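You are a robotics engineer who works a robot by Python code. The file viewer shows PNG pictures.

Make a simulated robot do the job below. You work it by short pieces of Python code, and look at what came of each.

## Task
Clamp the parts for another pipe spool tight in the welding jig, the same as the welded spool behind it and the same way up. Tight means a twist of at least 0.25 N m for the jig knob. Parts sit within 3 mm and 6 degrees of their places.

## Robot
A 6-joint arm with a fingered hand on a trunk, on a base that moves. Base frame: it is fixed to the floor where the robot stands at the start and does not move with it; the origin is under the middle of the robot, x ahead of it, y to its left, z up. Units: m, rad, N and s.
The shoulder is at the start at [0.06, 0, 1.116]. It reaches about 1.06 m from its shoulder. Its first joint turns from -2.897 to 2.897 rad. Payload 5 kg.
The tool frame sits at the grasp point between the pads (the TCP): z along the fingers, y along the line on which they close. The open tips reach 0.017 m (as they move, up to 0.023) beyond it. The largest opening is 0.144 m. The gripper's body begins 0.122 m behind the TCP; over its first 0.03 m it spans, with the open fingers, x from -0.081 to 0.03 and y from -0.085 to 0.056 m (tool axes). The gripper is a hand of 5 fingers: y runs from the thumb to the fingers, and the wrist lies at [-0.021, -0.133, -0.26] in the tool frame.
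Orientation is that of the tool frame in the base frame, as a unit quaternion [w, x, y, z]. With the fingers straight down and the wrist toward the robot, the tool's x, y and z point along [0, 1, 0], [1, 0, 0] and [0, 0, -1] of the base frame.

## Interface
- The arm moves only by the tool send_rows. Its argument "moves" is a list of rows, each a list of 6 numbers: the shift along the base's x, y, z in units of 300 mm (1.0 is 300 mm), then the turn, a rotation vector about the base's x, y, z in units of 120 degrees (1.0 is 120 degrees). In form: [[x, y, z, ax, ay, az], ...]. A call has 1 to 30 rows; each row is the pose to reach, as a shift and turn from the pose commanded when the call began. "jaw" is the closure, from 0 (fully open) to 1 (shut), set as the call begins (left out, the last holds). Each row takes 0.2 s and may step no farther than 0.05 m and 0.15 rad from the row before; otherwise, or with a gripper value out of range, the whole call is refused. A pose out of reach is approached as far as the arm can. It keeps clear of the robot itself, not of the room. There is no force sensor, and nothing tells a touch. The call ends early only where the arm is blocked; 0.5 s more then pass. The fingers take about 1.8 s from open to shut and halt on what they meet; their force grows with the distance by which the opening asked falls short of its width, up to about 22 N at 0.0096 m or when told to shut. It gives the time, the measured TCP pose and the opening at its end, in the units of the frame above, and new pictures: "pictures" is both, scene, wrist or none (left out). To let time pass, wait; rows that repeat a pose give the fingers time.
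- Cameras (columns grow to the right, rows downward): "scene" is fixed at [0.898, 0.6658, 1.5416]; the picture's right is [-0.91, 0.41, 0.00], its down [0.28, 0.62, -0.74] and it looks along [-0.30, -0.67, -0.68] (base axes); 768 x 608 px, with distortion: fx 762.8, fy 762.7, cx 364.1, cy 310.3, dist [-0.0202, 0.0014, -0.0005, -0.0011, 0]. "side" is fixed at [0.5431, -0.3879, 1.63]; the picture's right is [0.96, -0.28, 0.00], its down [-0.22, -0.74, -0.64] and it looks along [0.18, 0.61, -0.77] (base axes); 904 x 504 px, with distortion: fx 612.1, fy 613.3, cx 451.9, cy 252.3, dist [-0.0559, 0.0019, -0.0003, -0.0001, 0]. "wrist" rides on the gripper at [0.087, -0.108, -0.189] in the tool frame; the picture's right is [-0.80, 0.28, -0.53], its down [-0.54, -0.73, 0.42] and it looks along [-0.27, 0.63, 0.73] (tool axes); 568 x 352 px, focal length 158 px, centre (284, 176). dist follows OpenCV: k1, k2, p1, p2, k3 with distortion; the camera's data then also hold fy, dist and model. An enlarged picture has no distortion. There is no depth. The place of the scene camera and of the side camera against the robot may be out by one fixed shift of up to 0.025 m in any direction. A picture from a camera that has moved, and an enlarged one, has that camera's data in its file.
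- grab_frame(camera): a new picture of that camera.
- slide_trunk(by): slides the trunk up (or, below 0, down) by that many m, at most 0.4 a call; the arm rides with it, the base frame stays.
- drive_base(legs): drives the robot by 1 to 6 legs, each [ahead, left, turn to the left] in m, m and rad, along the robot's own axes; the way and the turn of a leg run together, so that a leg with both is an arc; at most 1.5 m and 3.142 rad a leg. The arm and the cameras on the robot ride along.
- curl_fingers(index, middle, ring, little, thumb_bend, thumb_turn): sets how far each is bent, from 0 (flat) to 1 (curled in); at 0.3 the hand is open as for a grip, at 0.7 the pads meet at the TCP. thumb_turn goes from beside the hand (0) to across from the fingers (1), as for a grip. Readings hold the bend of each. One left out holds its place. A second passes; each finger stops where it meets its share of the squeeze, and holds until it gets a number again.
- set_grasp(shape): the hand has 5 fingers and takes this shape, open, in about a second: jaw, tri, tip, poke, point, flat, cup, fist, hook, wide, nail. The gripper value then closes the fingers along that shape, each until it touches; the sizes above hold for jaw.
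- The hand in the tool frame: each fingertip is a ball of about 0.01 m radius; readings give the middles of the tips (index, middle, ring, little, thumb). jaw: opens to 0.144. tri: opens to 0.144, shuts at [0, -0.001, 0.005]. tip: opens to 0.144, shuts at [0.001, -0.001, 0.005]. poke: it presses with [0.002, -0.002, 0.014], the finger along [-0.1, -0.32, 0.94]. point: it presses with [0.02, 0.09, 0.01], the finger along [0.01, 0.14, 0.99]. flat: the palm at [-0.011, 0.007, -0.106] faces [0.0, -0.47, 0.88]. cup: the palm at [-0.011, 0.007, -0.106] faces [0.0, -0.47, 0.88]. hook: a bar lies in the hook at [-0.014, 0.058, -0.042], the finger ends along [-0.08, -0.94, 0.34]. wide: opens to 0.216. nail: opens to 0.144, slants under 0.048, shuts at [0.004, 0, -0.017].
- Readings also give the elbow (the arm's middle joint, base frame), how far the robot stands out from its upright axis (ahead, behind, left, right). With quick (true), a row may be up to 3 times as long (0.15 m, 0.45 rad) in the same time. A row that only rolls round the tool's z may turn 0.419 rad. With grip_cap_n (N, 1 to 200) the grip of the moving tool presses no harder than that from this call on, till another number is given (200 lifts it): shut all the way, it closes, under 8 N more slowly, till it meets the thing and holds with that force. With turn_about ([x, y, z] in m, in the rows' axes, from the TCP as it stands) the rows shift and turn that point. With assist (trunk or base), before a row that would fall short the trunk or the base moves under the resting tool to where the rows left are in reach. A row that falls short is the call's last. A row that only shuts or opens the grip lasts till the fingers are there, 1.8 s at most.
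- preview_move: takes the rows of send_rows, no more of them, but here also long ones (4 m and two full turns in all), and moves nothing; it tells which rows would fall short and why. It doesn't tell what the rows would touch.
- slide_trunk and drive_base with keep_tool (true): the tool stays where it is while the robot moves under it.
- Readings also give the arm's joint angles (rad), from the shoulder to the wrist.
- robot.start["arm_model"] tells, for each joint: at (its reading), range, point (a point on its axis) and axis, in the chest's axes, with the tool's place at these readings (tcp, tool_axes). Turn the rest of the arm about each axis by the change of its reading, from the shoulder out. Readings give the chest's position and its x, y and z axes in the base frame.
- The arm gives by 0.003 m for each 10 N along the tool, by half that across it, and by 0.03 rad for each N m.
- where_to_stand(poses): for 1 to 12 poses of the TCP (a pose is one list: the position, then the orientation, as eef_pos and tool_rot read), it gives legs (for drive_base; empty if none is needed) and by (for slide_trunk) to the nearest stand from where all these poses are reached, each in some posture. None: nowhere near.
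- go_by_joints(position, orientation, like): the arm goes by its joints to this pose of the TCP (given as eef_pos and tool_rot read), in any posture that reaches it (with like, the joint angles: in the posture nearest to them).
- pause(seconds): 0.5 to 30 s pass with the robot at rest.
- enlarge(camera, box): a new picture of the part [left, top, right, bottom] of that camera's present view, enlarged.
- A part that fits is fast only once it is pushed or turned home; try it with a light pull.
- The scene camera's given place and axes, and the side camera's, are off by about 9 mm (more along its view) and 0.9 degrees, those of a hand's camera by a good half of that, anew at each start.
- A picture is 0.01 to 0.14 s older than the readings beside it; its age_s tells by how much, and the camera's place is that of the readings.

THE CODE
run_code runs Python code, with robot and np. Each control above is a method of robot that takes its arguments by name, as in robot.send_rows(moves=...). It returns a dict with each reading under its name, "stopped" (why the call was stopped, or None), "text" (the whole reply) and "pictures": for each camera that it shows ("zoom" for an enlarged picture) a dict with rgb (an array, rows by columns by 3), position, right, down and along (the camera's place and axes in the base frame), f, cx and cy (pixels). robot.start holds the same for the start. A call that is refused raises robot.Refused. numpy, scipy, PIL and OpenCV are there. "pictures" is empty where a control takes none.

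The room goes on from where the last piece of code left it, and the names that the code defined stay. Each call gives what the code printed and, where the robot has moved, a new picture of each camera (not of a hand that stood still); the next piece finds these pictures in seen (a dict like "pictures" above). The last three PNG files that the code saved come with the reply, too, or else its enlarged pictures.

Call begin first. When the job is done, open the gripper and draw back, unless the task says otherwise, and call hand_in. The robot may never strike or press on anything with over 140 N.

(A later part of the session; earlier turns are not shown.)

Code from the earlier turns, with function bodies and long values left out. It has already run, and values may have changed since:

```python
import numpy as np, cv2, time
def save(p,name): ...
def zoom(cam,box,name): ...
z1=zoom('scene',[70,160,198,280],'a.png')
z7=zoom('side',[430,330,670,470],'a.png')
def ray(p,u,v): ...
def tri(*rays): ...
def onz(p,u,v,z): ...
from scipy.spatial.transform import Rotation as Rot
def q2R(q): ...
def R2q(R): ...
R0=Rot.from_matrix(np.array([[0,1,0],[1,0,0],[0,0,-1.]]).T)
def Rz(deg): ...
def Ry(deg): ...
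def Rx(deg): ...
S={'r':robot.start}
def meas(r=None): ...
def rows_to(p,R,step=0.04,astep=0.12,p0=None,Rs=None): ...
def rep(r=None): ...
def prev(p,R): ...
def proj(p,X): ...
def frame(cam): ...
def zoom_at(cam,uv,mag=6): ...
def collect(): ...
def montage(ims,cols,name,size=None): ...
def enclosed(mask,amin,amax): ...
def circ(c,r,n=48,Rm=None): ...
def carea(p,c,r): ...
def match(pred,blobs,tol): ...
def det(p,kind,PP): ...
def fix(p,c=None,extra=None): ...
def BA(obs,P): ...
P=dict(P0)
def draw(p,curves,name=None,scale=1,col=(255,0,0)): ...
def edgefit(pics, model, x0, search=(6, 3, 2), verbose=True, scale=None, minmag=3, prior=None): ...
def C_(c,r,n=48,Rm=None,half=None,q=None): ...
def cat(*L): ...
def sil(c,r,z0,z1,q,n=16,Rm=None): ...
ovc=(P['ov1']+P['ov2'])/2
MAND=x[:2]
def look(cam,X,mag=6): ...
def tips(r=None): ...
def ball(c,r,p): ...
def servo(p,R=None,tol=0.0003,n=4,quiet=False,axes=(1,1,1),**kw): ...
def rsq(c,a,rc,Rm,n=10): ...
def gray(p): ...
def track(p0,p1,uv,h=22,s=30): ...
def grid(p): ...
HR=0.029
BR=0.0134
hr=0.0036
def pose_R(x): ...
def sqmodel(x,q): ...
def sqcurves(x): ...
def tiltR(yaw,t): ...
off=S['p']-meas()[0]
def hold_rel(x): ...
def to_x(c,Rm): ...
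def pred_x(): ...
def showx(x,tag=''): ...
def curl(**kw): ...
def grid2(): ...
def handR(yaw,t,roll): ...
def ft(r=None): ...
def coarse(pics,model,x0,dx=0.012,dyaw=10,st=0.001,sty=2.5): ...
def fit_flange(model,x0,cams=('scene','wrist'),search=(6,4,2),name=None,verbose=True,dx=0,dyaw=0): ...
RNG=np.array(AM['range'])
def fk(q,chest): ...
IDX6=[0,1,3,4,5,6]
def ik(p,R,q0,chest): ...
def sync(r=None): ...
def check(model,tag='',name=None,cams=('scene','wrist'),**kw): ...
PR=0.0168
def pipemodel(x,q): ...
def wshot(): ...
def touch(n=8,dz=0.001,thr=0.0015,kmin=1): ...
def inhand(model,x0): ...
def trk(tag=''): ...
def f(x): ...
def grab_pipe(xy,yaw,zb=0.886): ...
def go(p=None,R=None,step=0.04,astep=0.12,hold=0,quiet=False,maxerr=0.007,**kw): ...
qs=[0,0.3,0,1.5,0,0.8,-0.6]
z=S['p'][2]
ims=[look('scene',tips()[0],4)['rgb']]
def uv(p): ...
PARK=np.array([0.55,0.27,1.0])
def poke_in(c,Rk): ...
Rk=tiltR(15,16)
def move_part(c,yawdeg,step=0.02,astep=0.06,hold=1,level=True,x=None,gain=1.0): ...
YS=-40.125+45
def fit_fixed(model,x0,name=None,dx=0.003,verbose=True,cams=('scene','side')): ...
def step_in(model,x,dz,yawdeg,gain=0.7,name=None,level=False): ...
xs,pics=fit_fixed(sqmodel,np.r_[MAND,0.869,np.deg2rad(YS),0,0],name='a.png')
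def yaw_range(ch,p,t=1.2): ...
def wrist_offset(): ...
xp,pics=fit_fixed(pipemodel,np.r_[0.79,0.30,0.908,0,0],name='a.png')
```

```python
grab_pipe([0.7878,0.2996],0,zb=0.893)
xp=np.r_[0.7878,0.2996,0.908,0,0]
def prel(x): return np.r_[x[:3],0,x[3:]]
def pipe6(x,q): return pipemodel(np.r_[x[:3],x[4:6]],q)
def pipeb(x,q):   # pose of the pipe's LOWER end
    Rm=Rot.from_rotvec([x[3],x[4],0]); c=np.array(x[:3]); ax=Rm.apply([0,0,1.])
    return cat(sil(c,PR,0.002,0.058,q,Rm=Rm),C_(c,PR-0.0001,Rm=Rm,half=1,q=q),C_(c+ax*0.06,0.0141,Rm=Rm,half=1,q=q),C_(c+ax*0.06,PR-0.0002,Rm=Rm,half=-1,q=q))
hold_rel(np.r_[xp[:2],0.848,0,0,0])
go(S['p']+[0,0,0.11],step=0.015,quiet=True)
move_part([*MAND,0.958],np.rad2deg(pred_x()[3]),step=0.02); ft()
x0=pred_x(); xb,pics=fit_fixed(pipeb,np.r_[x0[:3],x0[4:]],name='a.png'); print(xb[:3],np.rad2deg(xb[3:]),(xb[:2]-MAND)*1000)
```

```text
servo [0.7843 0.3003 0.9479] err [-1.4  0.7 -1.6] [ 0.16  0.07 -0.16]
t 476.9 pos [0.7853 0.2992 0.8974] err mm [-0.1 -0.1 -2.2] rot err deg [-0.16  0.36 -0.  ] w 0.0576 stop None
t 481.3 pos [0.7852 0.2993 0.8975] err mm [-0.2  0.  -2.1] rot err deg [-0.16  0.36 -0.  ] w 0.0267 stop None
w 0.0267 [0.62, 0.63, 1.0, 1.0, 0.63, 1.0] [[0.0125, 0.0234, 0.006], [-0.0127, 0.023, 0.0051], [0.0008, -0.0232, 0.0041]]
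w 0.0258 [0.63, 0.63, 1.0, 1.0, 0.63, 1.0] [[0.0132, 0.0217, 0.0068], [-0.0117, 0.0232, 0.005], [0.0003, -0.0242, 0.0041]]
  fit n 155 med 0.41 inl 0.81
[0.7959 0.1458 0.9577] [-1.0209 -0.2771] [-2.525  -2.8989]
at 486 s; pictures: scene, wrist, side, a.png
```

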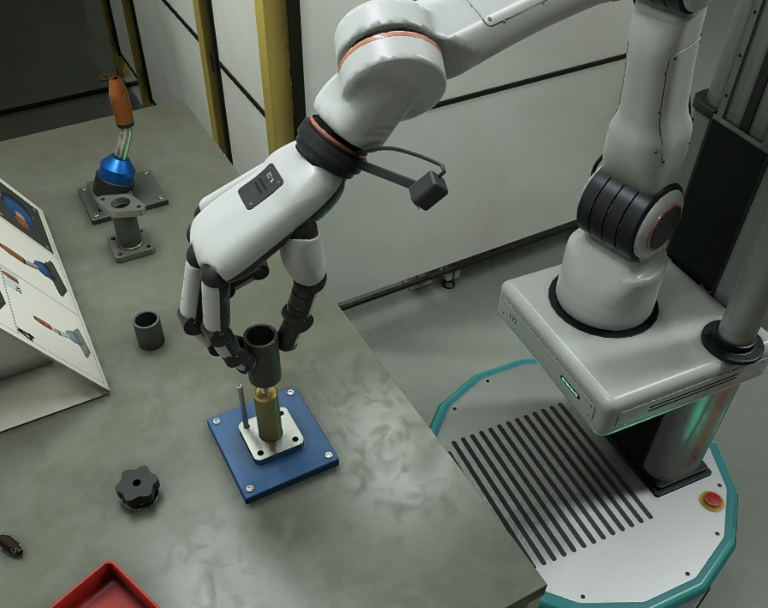

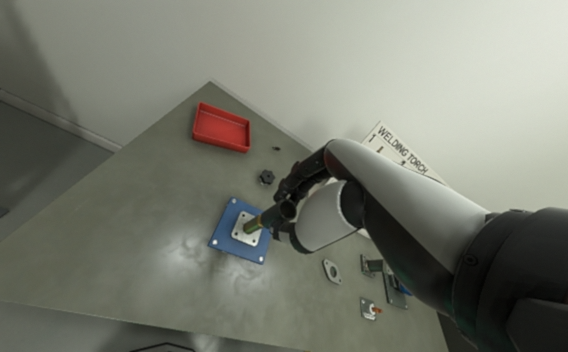

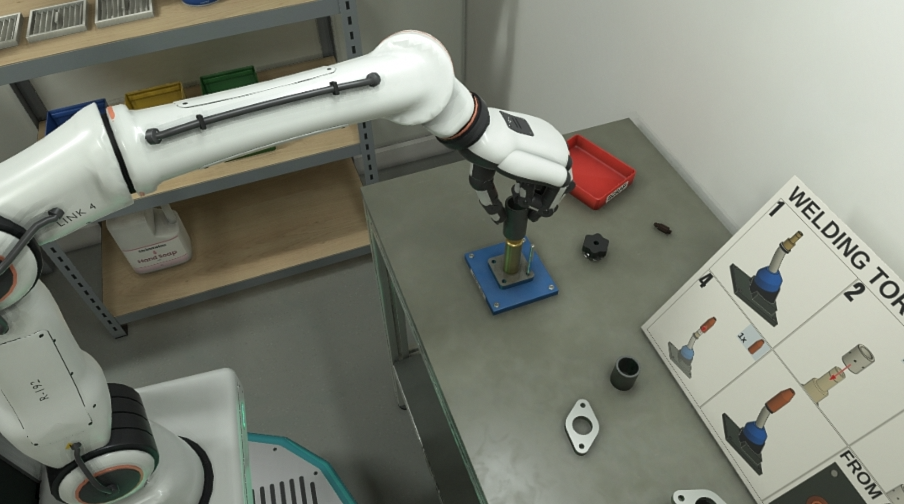

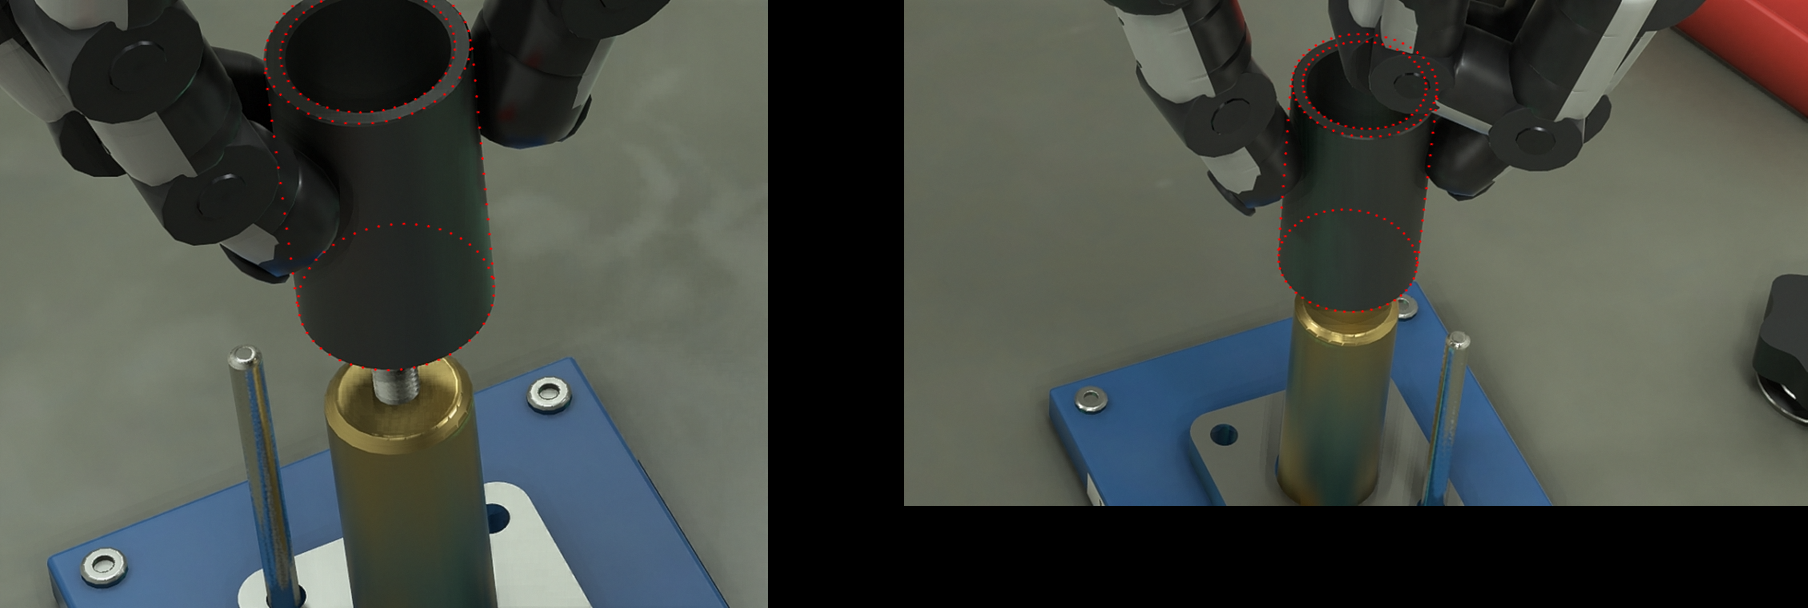

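```python
def step_round(model,x,dz,gain=0.7,name=None,level=True,dyaw=0,step=0.003):
    e=np.r_[(MAND-x[:2])*gain,-dz]; dR=Rz(dyaw)
    if level: dR=dR*Rot.from_rotvec([-x[3]*gain,-x[4]*gain,0])
    pm,_=meas(); go(S['p']+e+dR.apply(pm-x[:3])-(pm-x[:3]),dR*S['R'],step=step,astep=0.06,hold=1,quiet=True)
    x0=np.r_[x[:3]+e,x[3:]*(1-gain*level)]; x,pics=fit_fixed(model,x0,name=name,verbose=False)
    print('z %.4f'%x[2],'xy err',np.round((x[:2]-MAND)*1000,2),'tilt',np.round(np.rad2deg(x[3:5]),1),'arm err',np.round((meas()[0]-S['p'])*1000,1),'w',S['r']['width'])
    return x
xb=step_round(pipeb,xb,0.012,gain=1.0)
for dz in (0.004,0.002,0.002,0.002,0.003,0.004,0.006,0.006):
    z0=xb[2]; xb=step_round(pipeb,xb,dz,gain=0.7 if z0>0.935 else 0.4,name='a.png')
    if z0-xb[2]<dz-0.002 or np.abs(xb[3:]).max()>0.06: break
```

```text
z 0.9458 xy err [0.18 0.09] tilt [-0.   0.1] arm err [ 1.1  0.1 -0.5] w 0.0257
z 0.9419 xy err [0.   0.77] tilt [-0.1 -0. ] arm err [-0.2  1.1  0.1] w 0.0258
z 0.9394 xy err [ 0.15 -0.26] tilt [-0.1  0. ] arm err [ 0.9 -0.3 -0.8] w 0.0258
z 0.9373 xy err [-1.05  0.47] tilt [0.1 0.4] arm err [-0.8  0.4 -0.8] w 0.0258
z 0.9355 xy err [0.61 0.05] tilt [ 0.3 -0.1] arm err [ 0.8  0.6 -0.8] w 0.026
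z 0.9327 xy err [-0.36 -0.14] tilt [0.2 0.1] arm err [-0.   1.  -0.9] w 0.026
z 0.9288 xy err [-0.11 -0.26] tilt [-0.1  0.1] arm err [ 0.2  0.8 -1.4] w 0.026
z 0.9223 xy err [-0.52  0.21] tilt [0.6 0. ] arm err [ 0.9  0.3 -0.9] w 0.0257
z 0.9168 xy err [ 0.17 -0.17] tilt [0.2 0.2] arm err [ 1.5  0.5 -1.2] w 0.0257
at 494 s; pictures: scene, wrist, side, a.png
```

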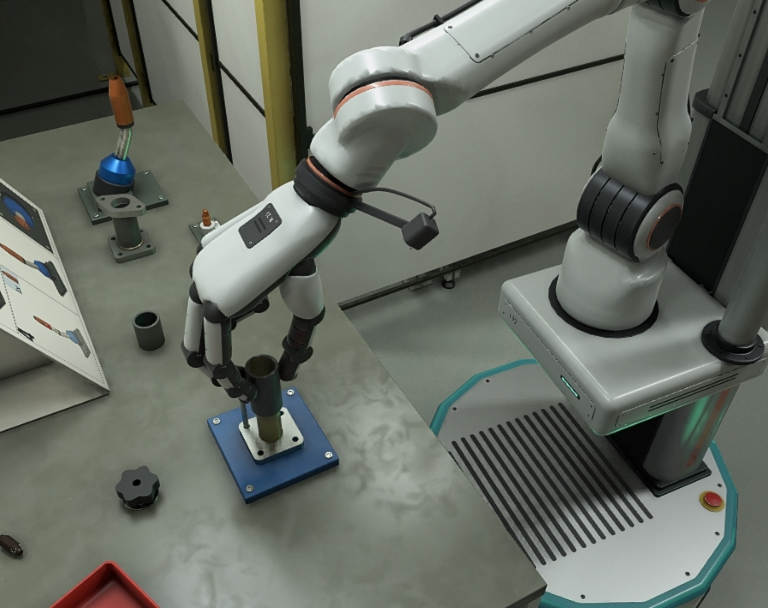

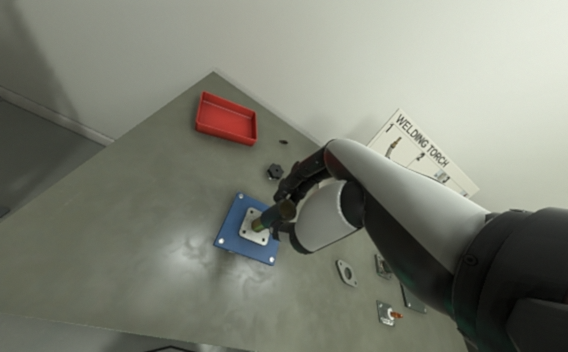

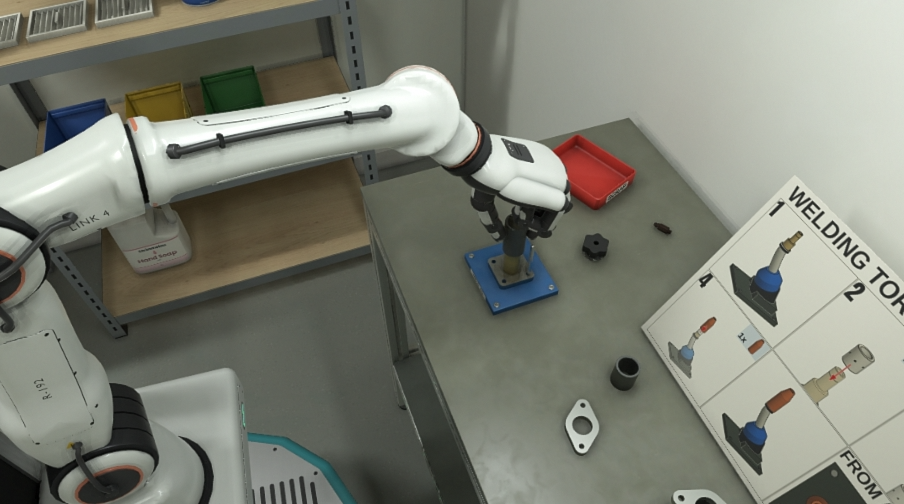

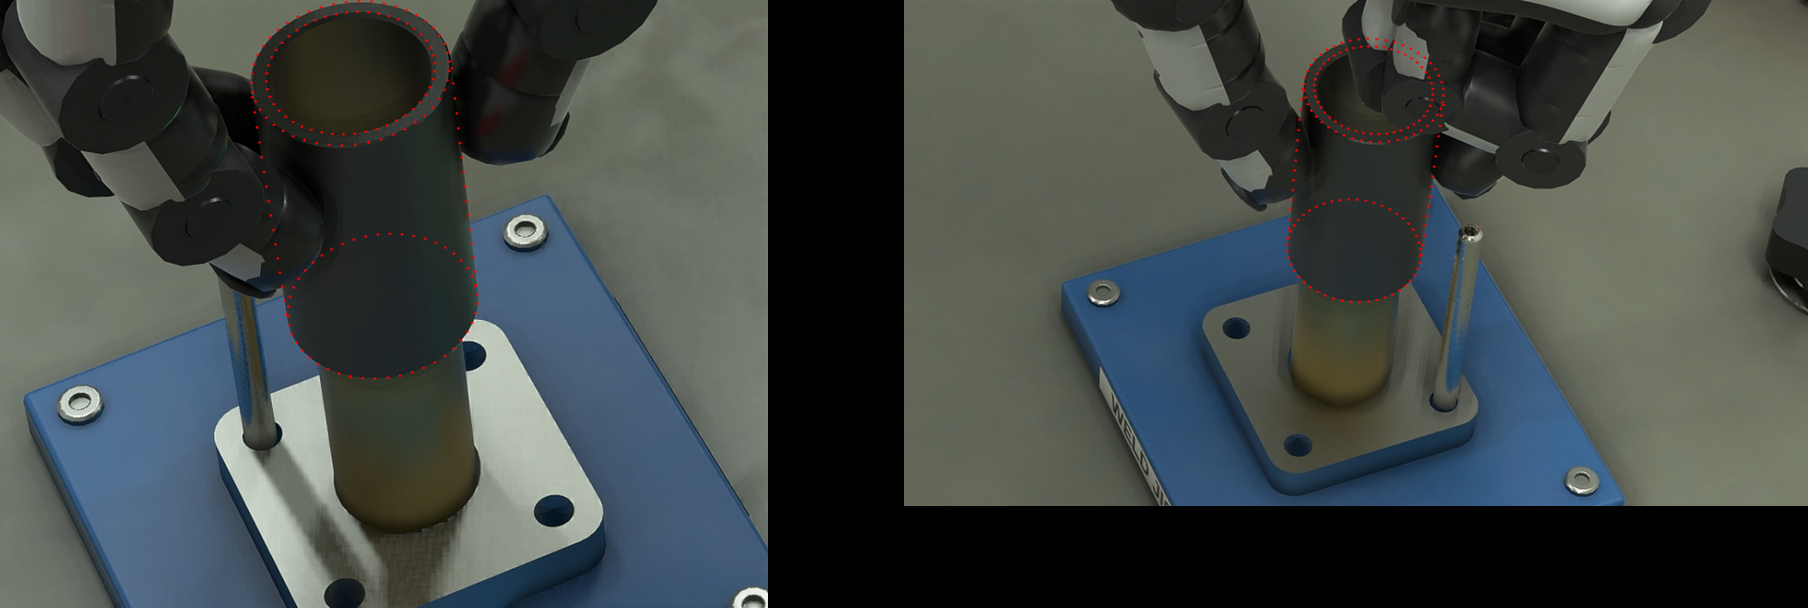

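```python
def turn_about_axis(deg,dz=0,astep=4.0,c=None,quiet=True,**kw):
    c=np.r_[MAND,0] if c is None else np.r_[c[:2],0]
    pm,_=meas(); r0=(pm-c)*[1,1,0]; n=int(np.ceil(abs(deg)/astep)); assert n<=29
    rows=[list(map(float,np.r_[(Rz(deg*i/n).apply(r0)-r0+[0,0,dz*i/n])/0.3,0,0,deg*i/n/120])) for i in range(1,n+1)]
    r=robot.send_rows(moves=rows+[rows[-1]],**kw); S['r']=r; S['p']=S['p']+np.array(rows[-1][:3])*0.3; S['R']=Rz(deg)*S['R']
    if not quiet or r['stopped']: rep()
    return r
turn_about_axis(40,quiet=False)
zrem=xb[2]-0.8698
for dz in (0.012,0.012,0.012,0.008):
    go(S['p']+[0,0,-dz],step=0.003,hold=1); zrem-=dz
    if (meas()[0]-S['p'])[2]>0.002: break
print(zrem)
if zrem<0.005: go(S['p']+[0,0,-zrem-0.0005],step=0.002,hold=1)
montage([look('scene',[*MAND,0.9],5)['rgb'],look('side',[*MAND,0.9],6)['rgb']],2,'a.png')
```

```text
t 496.7 pos [0.7976 0.1485 0.9661] err mm [ 0.9 -0.3 -1.6] rot err deg [-0.02  0.02  0.11] w 0.0262 stop None
t 497.9 pos [0.7984 0.149  0.9553] err mm [ 1.7  0.2 -0.4] rot err deg [-0.12  0.07 -0.04] w 0.0262 stop None
t 499.0 pos [0.7977 0.1495 0.9439] err mm [1.  0.7 0.2] rot err deg [-0.12  0.07 -0.04] w 0.0262 stop None
t 500.1 pos [0.7958 0.1498 0.93  ] err mm [-0.9  1.  -1.7] rot err deg [-0.12  0.07 -0.04] w 0.0255 stop None
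t 501.0 pos [0.7972 0.1491 0.9236] err mm [ 0.5  0.3 -0.1] rot err deg [-0.07  0.18 -0.04] w 0.024 stop None
0.0030161224031017148
t 501.7 pos [0.7974 0.1481 0.9202] err mm [ 0.7 -0.7  0. ] rot err deg [-0.08  0.18  0.01] w 0.0239 stop None
at 502 s; pictures: scene, wrist, side, a.png
```

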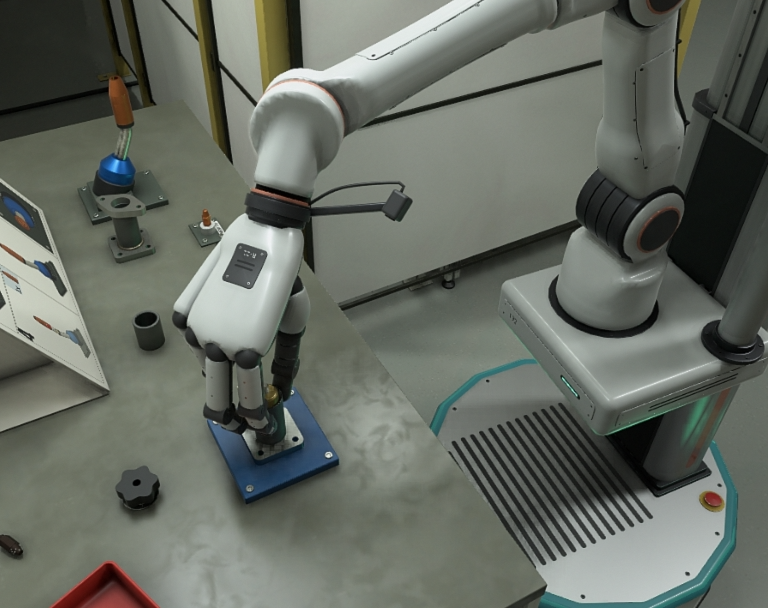

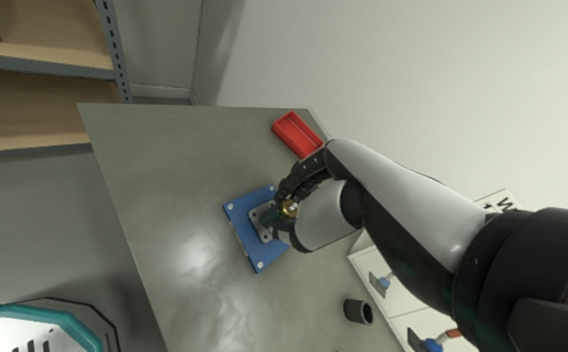

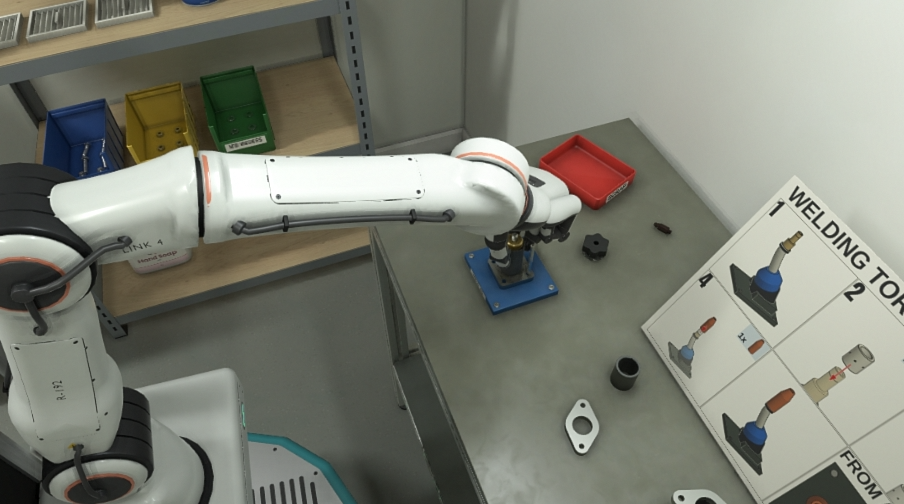

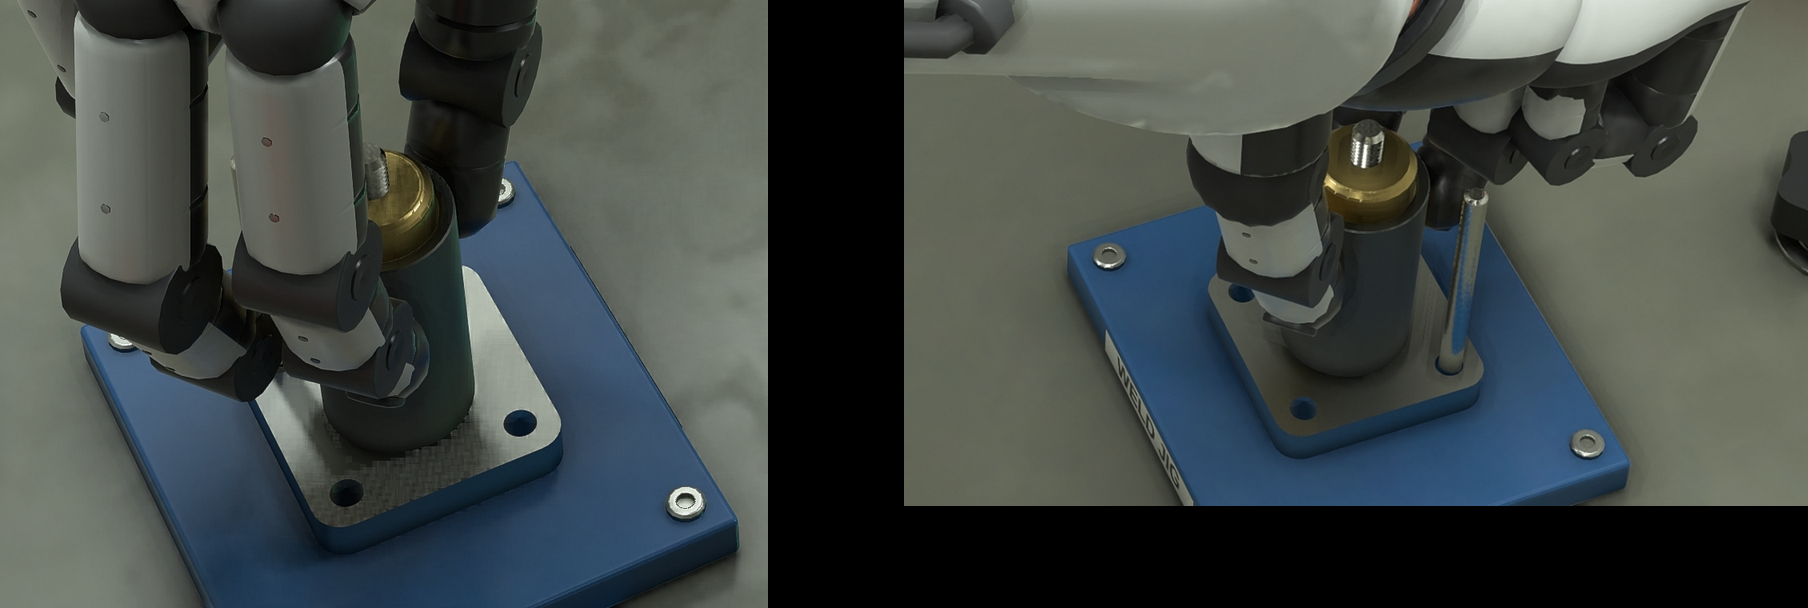

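```python
go(jaw=0.62,hold=4,quiet=True); go(S['p']+[0,0,0.08],step=0.012,quiet=True); go([0.62,0.2,1.05],tiltR(15,8),quiet=True)
xb,pics=fit_fixed(pipeb,np.r_[MAND,0.87,0,0]); print(xb[:3],np.rad2deg(xb[3:]))
def ovoutline(c,Rm,Rc,re):
    b=np.arcsin((Rc-re)/HR); Pn=[];T=[]   # long axis = local x
    for sx in(1,-1):
        for t in np.linspace(-(np.pi/2-b),np.pi/2-b,9): Pn.append([sx*(HR+re*np.cos(t)),re*np.sin(t),0]); T.append([-sx*np.sin(t),np.cos(t),0])
        for sy in(1,-1):
            n=np.array([sx*np.sin(b),sy*np.cos(b),0]); a=n*Rc; e=np.array([sx*HR,0,0])+n*re
            for s in np.linspace(0.1,0.9,6): Pn.append(a+(e-a)*s); T.append((e-a)/np.linalg.norm(e-a))
            for t in np.linspace(b/6,b*5/6,3): Pn.append([sx*Rc*np.sin(t),sy*Rc*np.cos(t),0]); T.append([sx*np.cos(t),-sy*np.sin(t),0])
    return c+Rm.apply(np.array(Pn)),Rm.apply(np.array(T)),np.ones(len(Pn),bool)
x=edgefit([z7],lambda x,q:ovoutline(ovc,Rz(64.84),x[0],x[1]),[0.022,0.009],search=(8,4,2)); OVR,OVE=x; print(x,np.rad2deg(np.arcsin((OVR-OVE)/HR)))
def ovmodel(x,q):
    Rm=pose_R(x); c=np.array(x[:3])
    return cat(C_(c,BR,40,Rm),*[C_(c+Rm.apply([s*HR,0,0]),hr,16,Rm) for s in(1,-1)],ovoutline(c,Rm,OVR,OVE))
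xo,pics=fit_fixed(ovmodel,np.r_[ovc,np.deg2rad(64.84),0,0],name='a.png'); showx(xo)
# the sample: its two flanges
pS=look('scene',[0.828,-0.268,0.89],6)
h1,h2=[onz(fix(z1),*u,0.928) for u in((224,198),(407,236))]; c1=(h1+h2)/2
xt=edgefit([pS],lambda x,q:ovmodel(np.r_[x[0],x[1],0.928,x[2]],q),np.r_[c1[:2],np.arctan2(*(h2-h1)[1::-1])]); 
xq=edgefit([pS],lambda x,q:sqmodel(np.r_[x[0],x[1],0.858,x[2]],q),np.r_[c1[:2],xt[2]+np.pi/4]); print(xt[:2],np.rad2deg(xt[2]),xq[:2],np.rad2deg(xq[2])-45)
draw(pS,[ovmodel(np.r_[xt[:2],0.928,xt[2]],None)[0],sqmodel(np.r_[xq[:2],0.858,xq[2]],None)[0],sil([xq[0],xq[1],0],PR,0.858,0.918,fix(pS))[0]],'b.png')
```

```text
fit n 186 med 0.42 inl 0.88
[0.7981 0.1493 0.8697] [0.1178 0.0481]
  fit n 54 med 0.22 inl 1.0
[0.022  0.0089] 26.762683383243562
  fit n 249 med 0.23 inl 1.0
 [ 0.8045 -0.1178  0.858 ] yaw,tilt [64.88 -0.08  0.06] w 0.0543
  fit n 125 med 0.25 inl 1.0
  fit n 109 med 0.23 inl 0.94
[ 0.8748 -0.274 ] 138.33266024721212 [ 0.8747 -0.2742] 138.34811558397
at 507 s; pictures: scene, wrist, side, a.png, b.png
```

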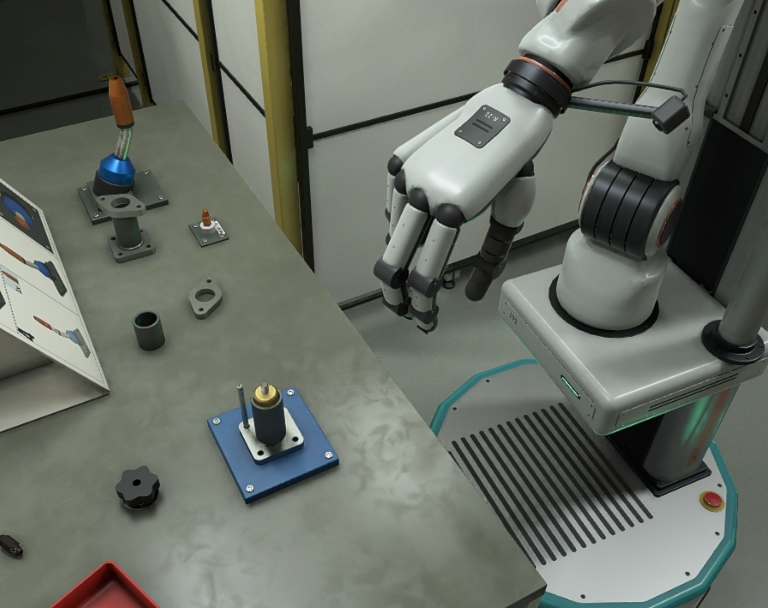

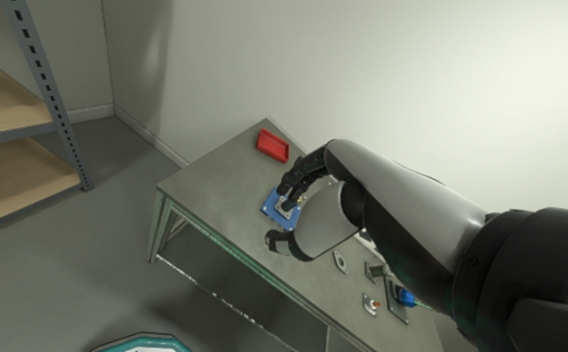

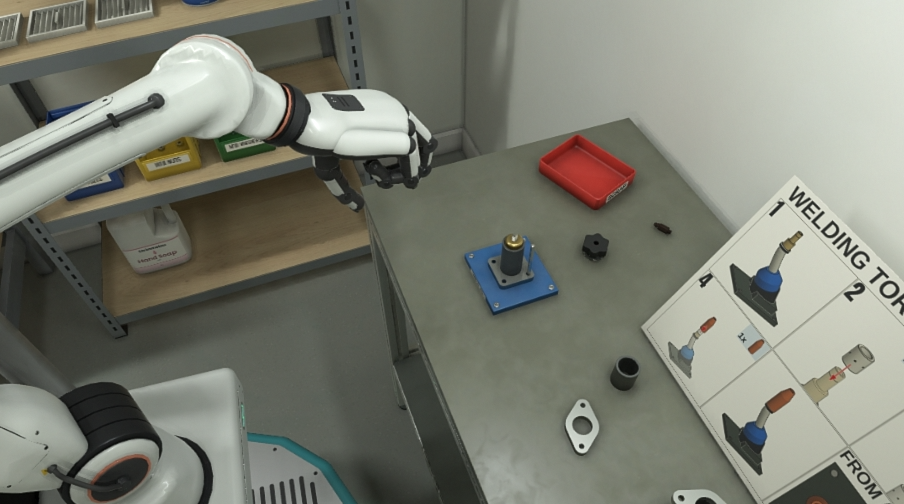

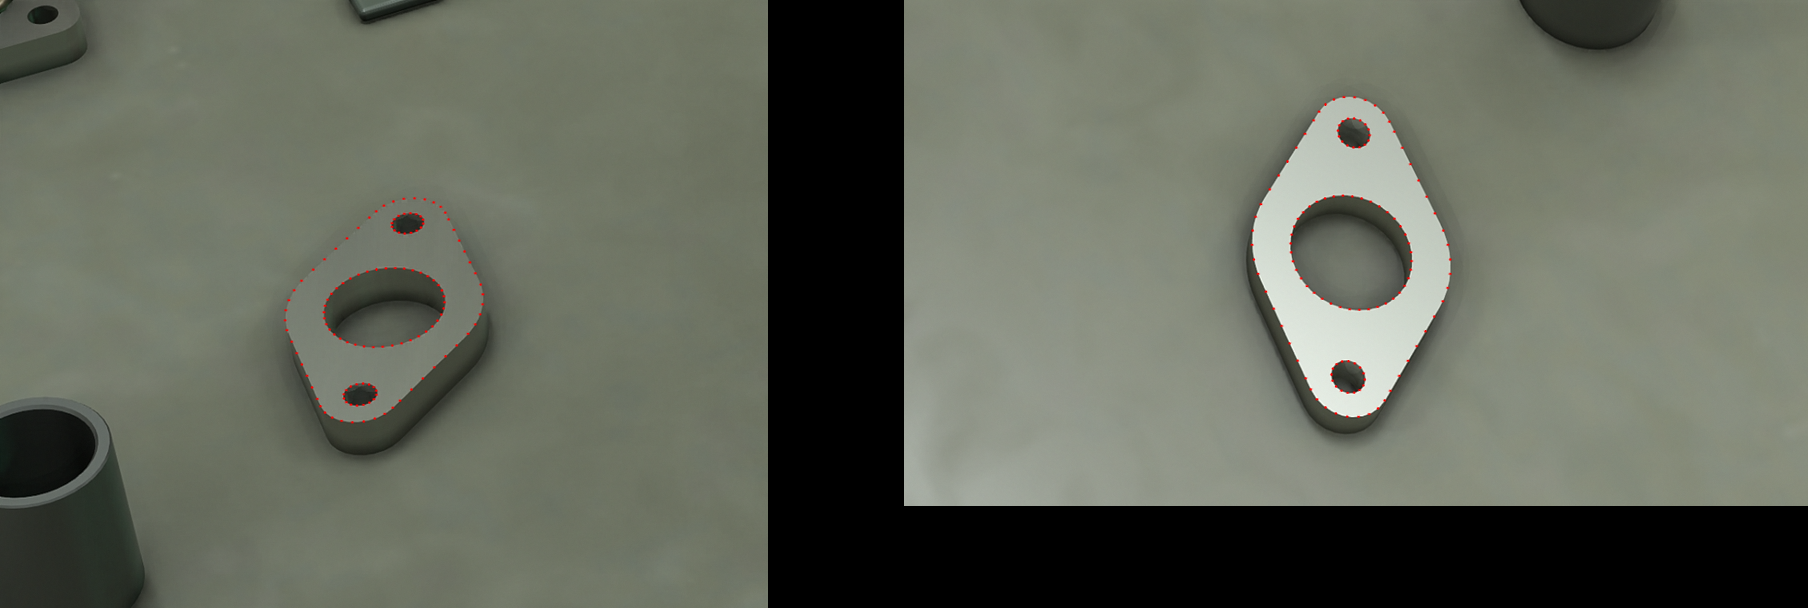

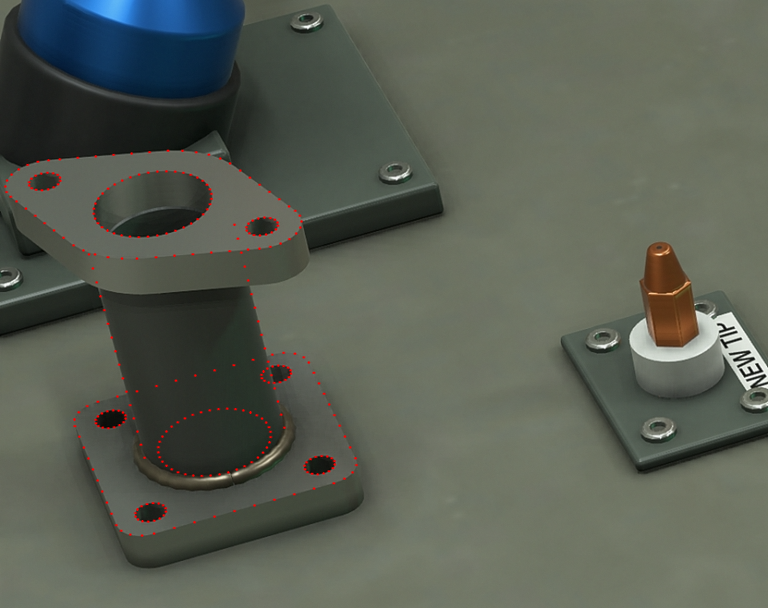

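```python
go([0.66,0.0,1.12],tiltR(20,12),quiet=True)
sync(robot.slide_trunk(by=-0.1))
S['r']=robot.set_grasp(shape='poke'); go(jaw=0,hold=3,quiet=True)
Rk=tiltR(20,14)
poke_in(xo,Rk); print(S['r']['joint angles'])
z=S['p'][2]; off=S['p']-tips()[0]
def drag(xy,step=0.008):
    go([xy[0]+off[0],xy[1]+off[1],z],step=step,hold=1,quiet=True); print('tip',tips()[0],S['r']['joint angles']); return look('scene',tips()[0],4)['rgb']
ims=[drag([0.78,-0.10],0.004),drag([0.695,-0.03])]
montage(ims,2,'a.png',(576,456))
```

```text
t 508.7 pos [0.6277 0.1587 1.0635] err mm [-32.3 158.7 -56.5] rot err deg [-1.25  3.11 -4.04] w 0.0543 stop None
time_s: 508.7
eef_pos: [0.6277, 0.1587, 1.0635]
tool_rot: [0.047, 0.6, 0.796, 0.059]
width: 0.0543
shape: tri
bend: [0.55, 0.55, 0.95, 0.96, 0.55, 1.0]
fingertips: [[0.0133, 0.0374, 0.006], [-0.012, 0.0378, 0.0049], [-0.035, -0.0101, -0.0786], [-0.0502, -0.0123, -0.0879], [0.0004, -0.0391, 0.0042]]
joint angles: [-0.335, -0.497, 0.0, 2.028, -0.305, 0.948, -0.176]
elbow: [0.0852, -0.0437, 1.2454]
out of reach, approached as far as the arm can: row 2 (row 2: the arm would meet the robot's body; short by 0.027 m and 0.017 rad)
joints allow a turn about the tool's z of: [2.269, -1.92]
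trunk travel left (down, up): [-0.325, 0.265]
robot x, y, heading: [0.1524, 0.0028, 0.002]
stands out: [0.563, 0.319, 0.319, 0.319]
chest position: [0.1509, 0.0015, 0.916]
chest axes: [[1.0, 0.0, -0.0001], [0.0, 1.0, -0.0006], [0.0001, 0.0006, 1.0]]
Traceback (most recent call last):
  File "code70", line 1, in <module>
    go([0.66,0.0,1.12],tiltR(20,12),quiet=True)
    ~~^^^^^^^^^^^^^^^^^^^^^^^^^^^^^^^^^^^^^^^^^
  File "code49", line 13, in go
    rep(); print(r['text']); sync(); raise RuntimeError('move did not end where asked')
                                     ^^^^^^^^^^^^^^^^^^^^^^^^^^^^^^^^^^^^^^^^^^^^^^^^^^
RuntimeError: move did not end where asked
at 509 s; pictures: scene, wrist, side
```

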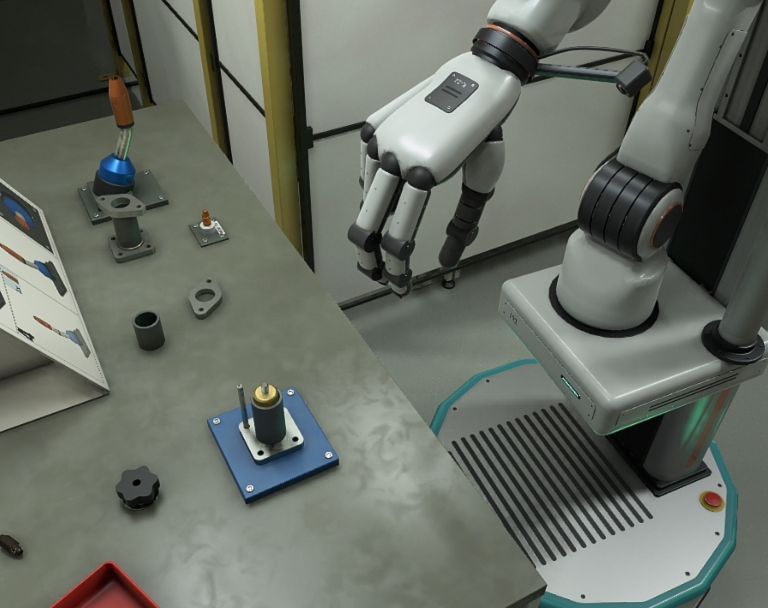

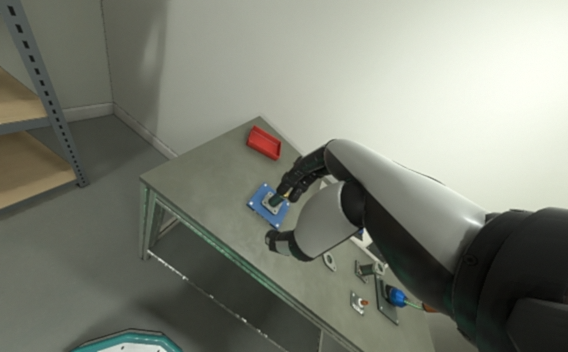

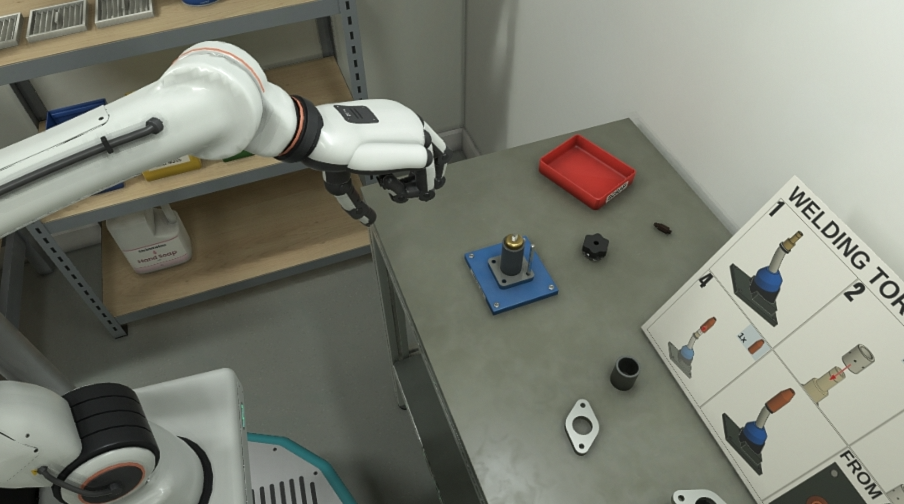

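```python
sync(robot.drive_base(legs=[[-0.15,0,0]])); print(S['r']['robot x, y, heading'])
go([0.62,0.05,1.12],tiltR(20,12),quiet=True)
sync(robot.slide_trunk(by=-0.1))
S['r']=robot.set_grasp(shape='poke'); go(jaw=0,hold=3,quiet=True)
Rk=tiltR(20,14)
go([0.68,-0.05,0.98],Rk,quiet=True)
poke_in(xo,Rk); print(S['r']['joint angles'])
z=S['p'][2]; off=S['p']-tips()[0]
def drag(xy,step=0.008):
    go([xy[0]+off[0],xy[1]+off[1],z],step=step,hold=1,quiet=True); print('tip',tips()[0],S['r']['joint angles']); return look('scene',tips()[0],4)['rgb']
ims=[drag([0.78,-0.10],0.004),drag([0.695,-0.03])]
montage(ims,2,'a.png',(576,456))
```

```text
[0.0025, -0.0042, 0.003]
tip [ 0.8043 -0.1177  0.862 ]
[0.353, 0.461, 0.0, 1.279, 0.522, 0.944, -1.328]
tip [ 0.7751 -0.102   0.8634] [0.339, 0.372, 0.0, 1.405, 0.553, 0.899, -1.339]
tip [ 0.6978 -0.0286  0.8627] [0.258, 0.086, 0.0, 1.777, 0.618, 0.764, -1.307]
at 529 s; pictures: scene, wrist, side, a.png
```

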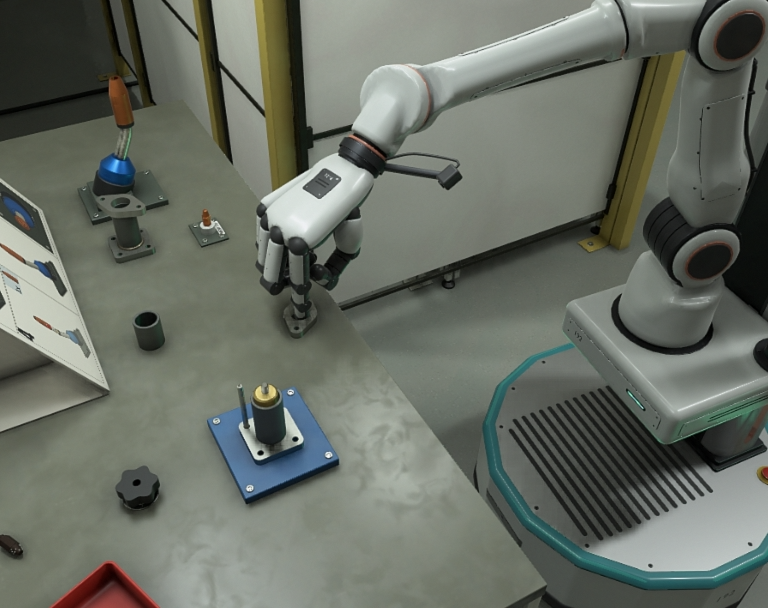

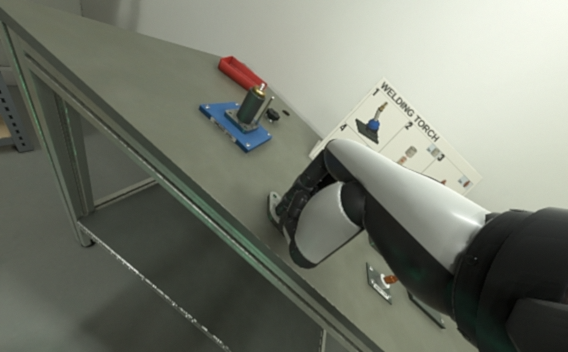

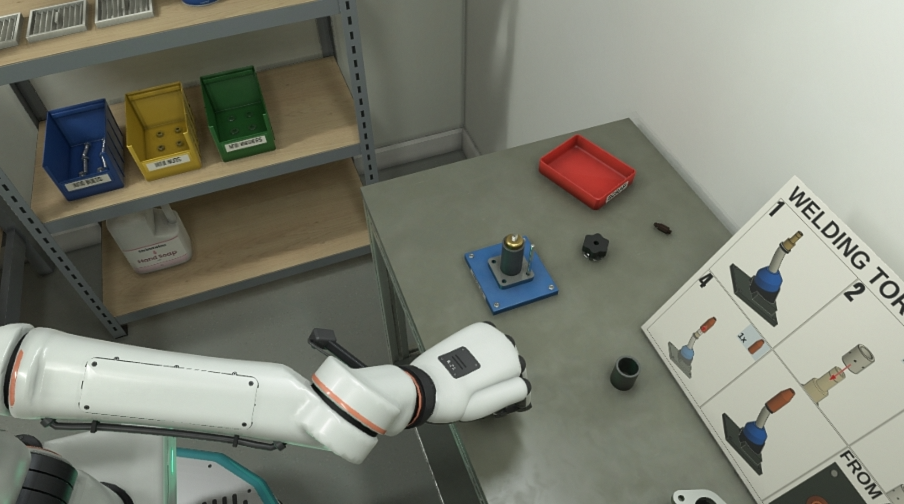

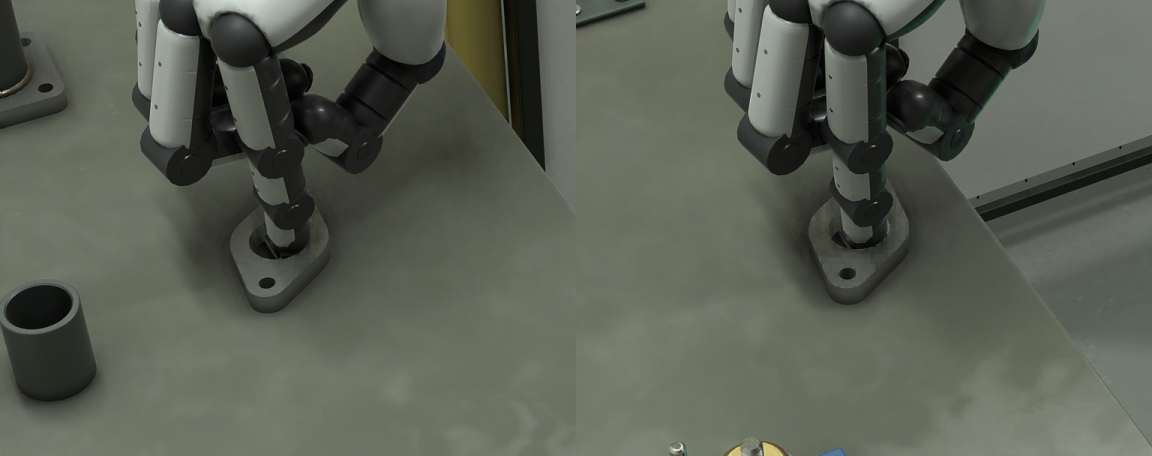

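```python
z-=0.0005
ims=[drag([0.684,0.10]),drag([0.674,0.23]),drag([0.668,0.345])]; c0=tips()[0]
go(S['p']+[0,-0.004,0],quiet=True); go(S['p']+[0,0,0.03],step=0.008,quiet=True); go(PARK,quiet=True)
sync(robot.slide_trunk(by=0.1)); go(PARK,quiet=True)
xo,pics=fit_flange(ovmodel,np.r_[c0[0],c0[1]-0.004,0.858,np.deg2rad(65),0,0],cams=('scene','side'),dx=0.008,dyaw=50,name='a.png'); showx(xo)
```

```text
tip [0.6783 0.0997 0.8619] [-0.021, 0.009, 0.0, 1.862, 0.442, 0.55, -0.878]
tip [0.6733 0.2289 0.861 ] [-0.309, 0.044, 0.0, 1.826, -0.024, 0.442, -0.218]
tip [0.6672 0.3447 0.8632] [-0.532, 0.157, 0.0, 1.689, -0.466, 0.503, 0.298]
  fit n 246 med 0.25 inl 1.0
 [0.6684 0.3421 0.8579] yaw,tilt [47.31 -0.02  0.06] w 0.0002
at 547 s; pictures: scene, wrist, side, a.png
```

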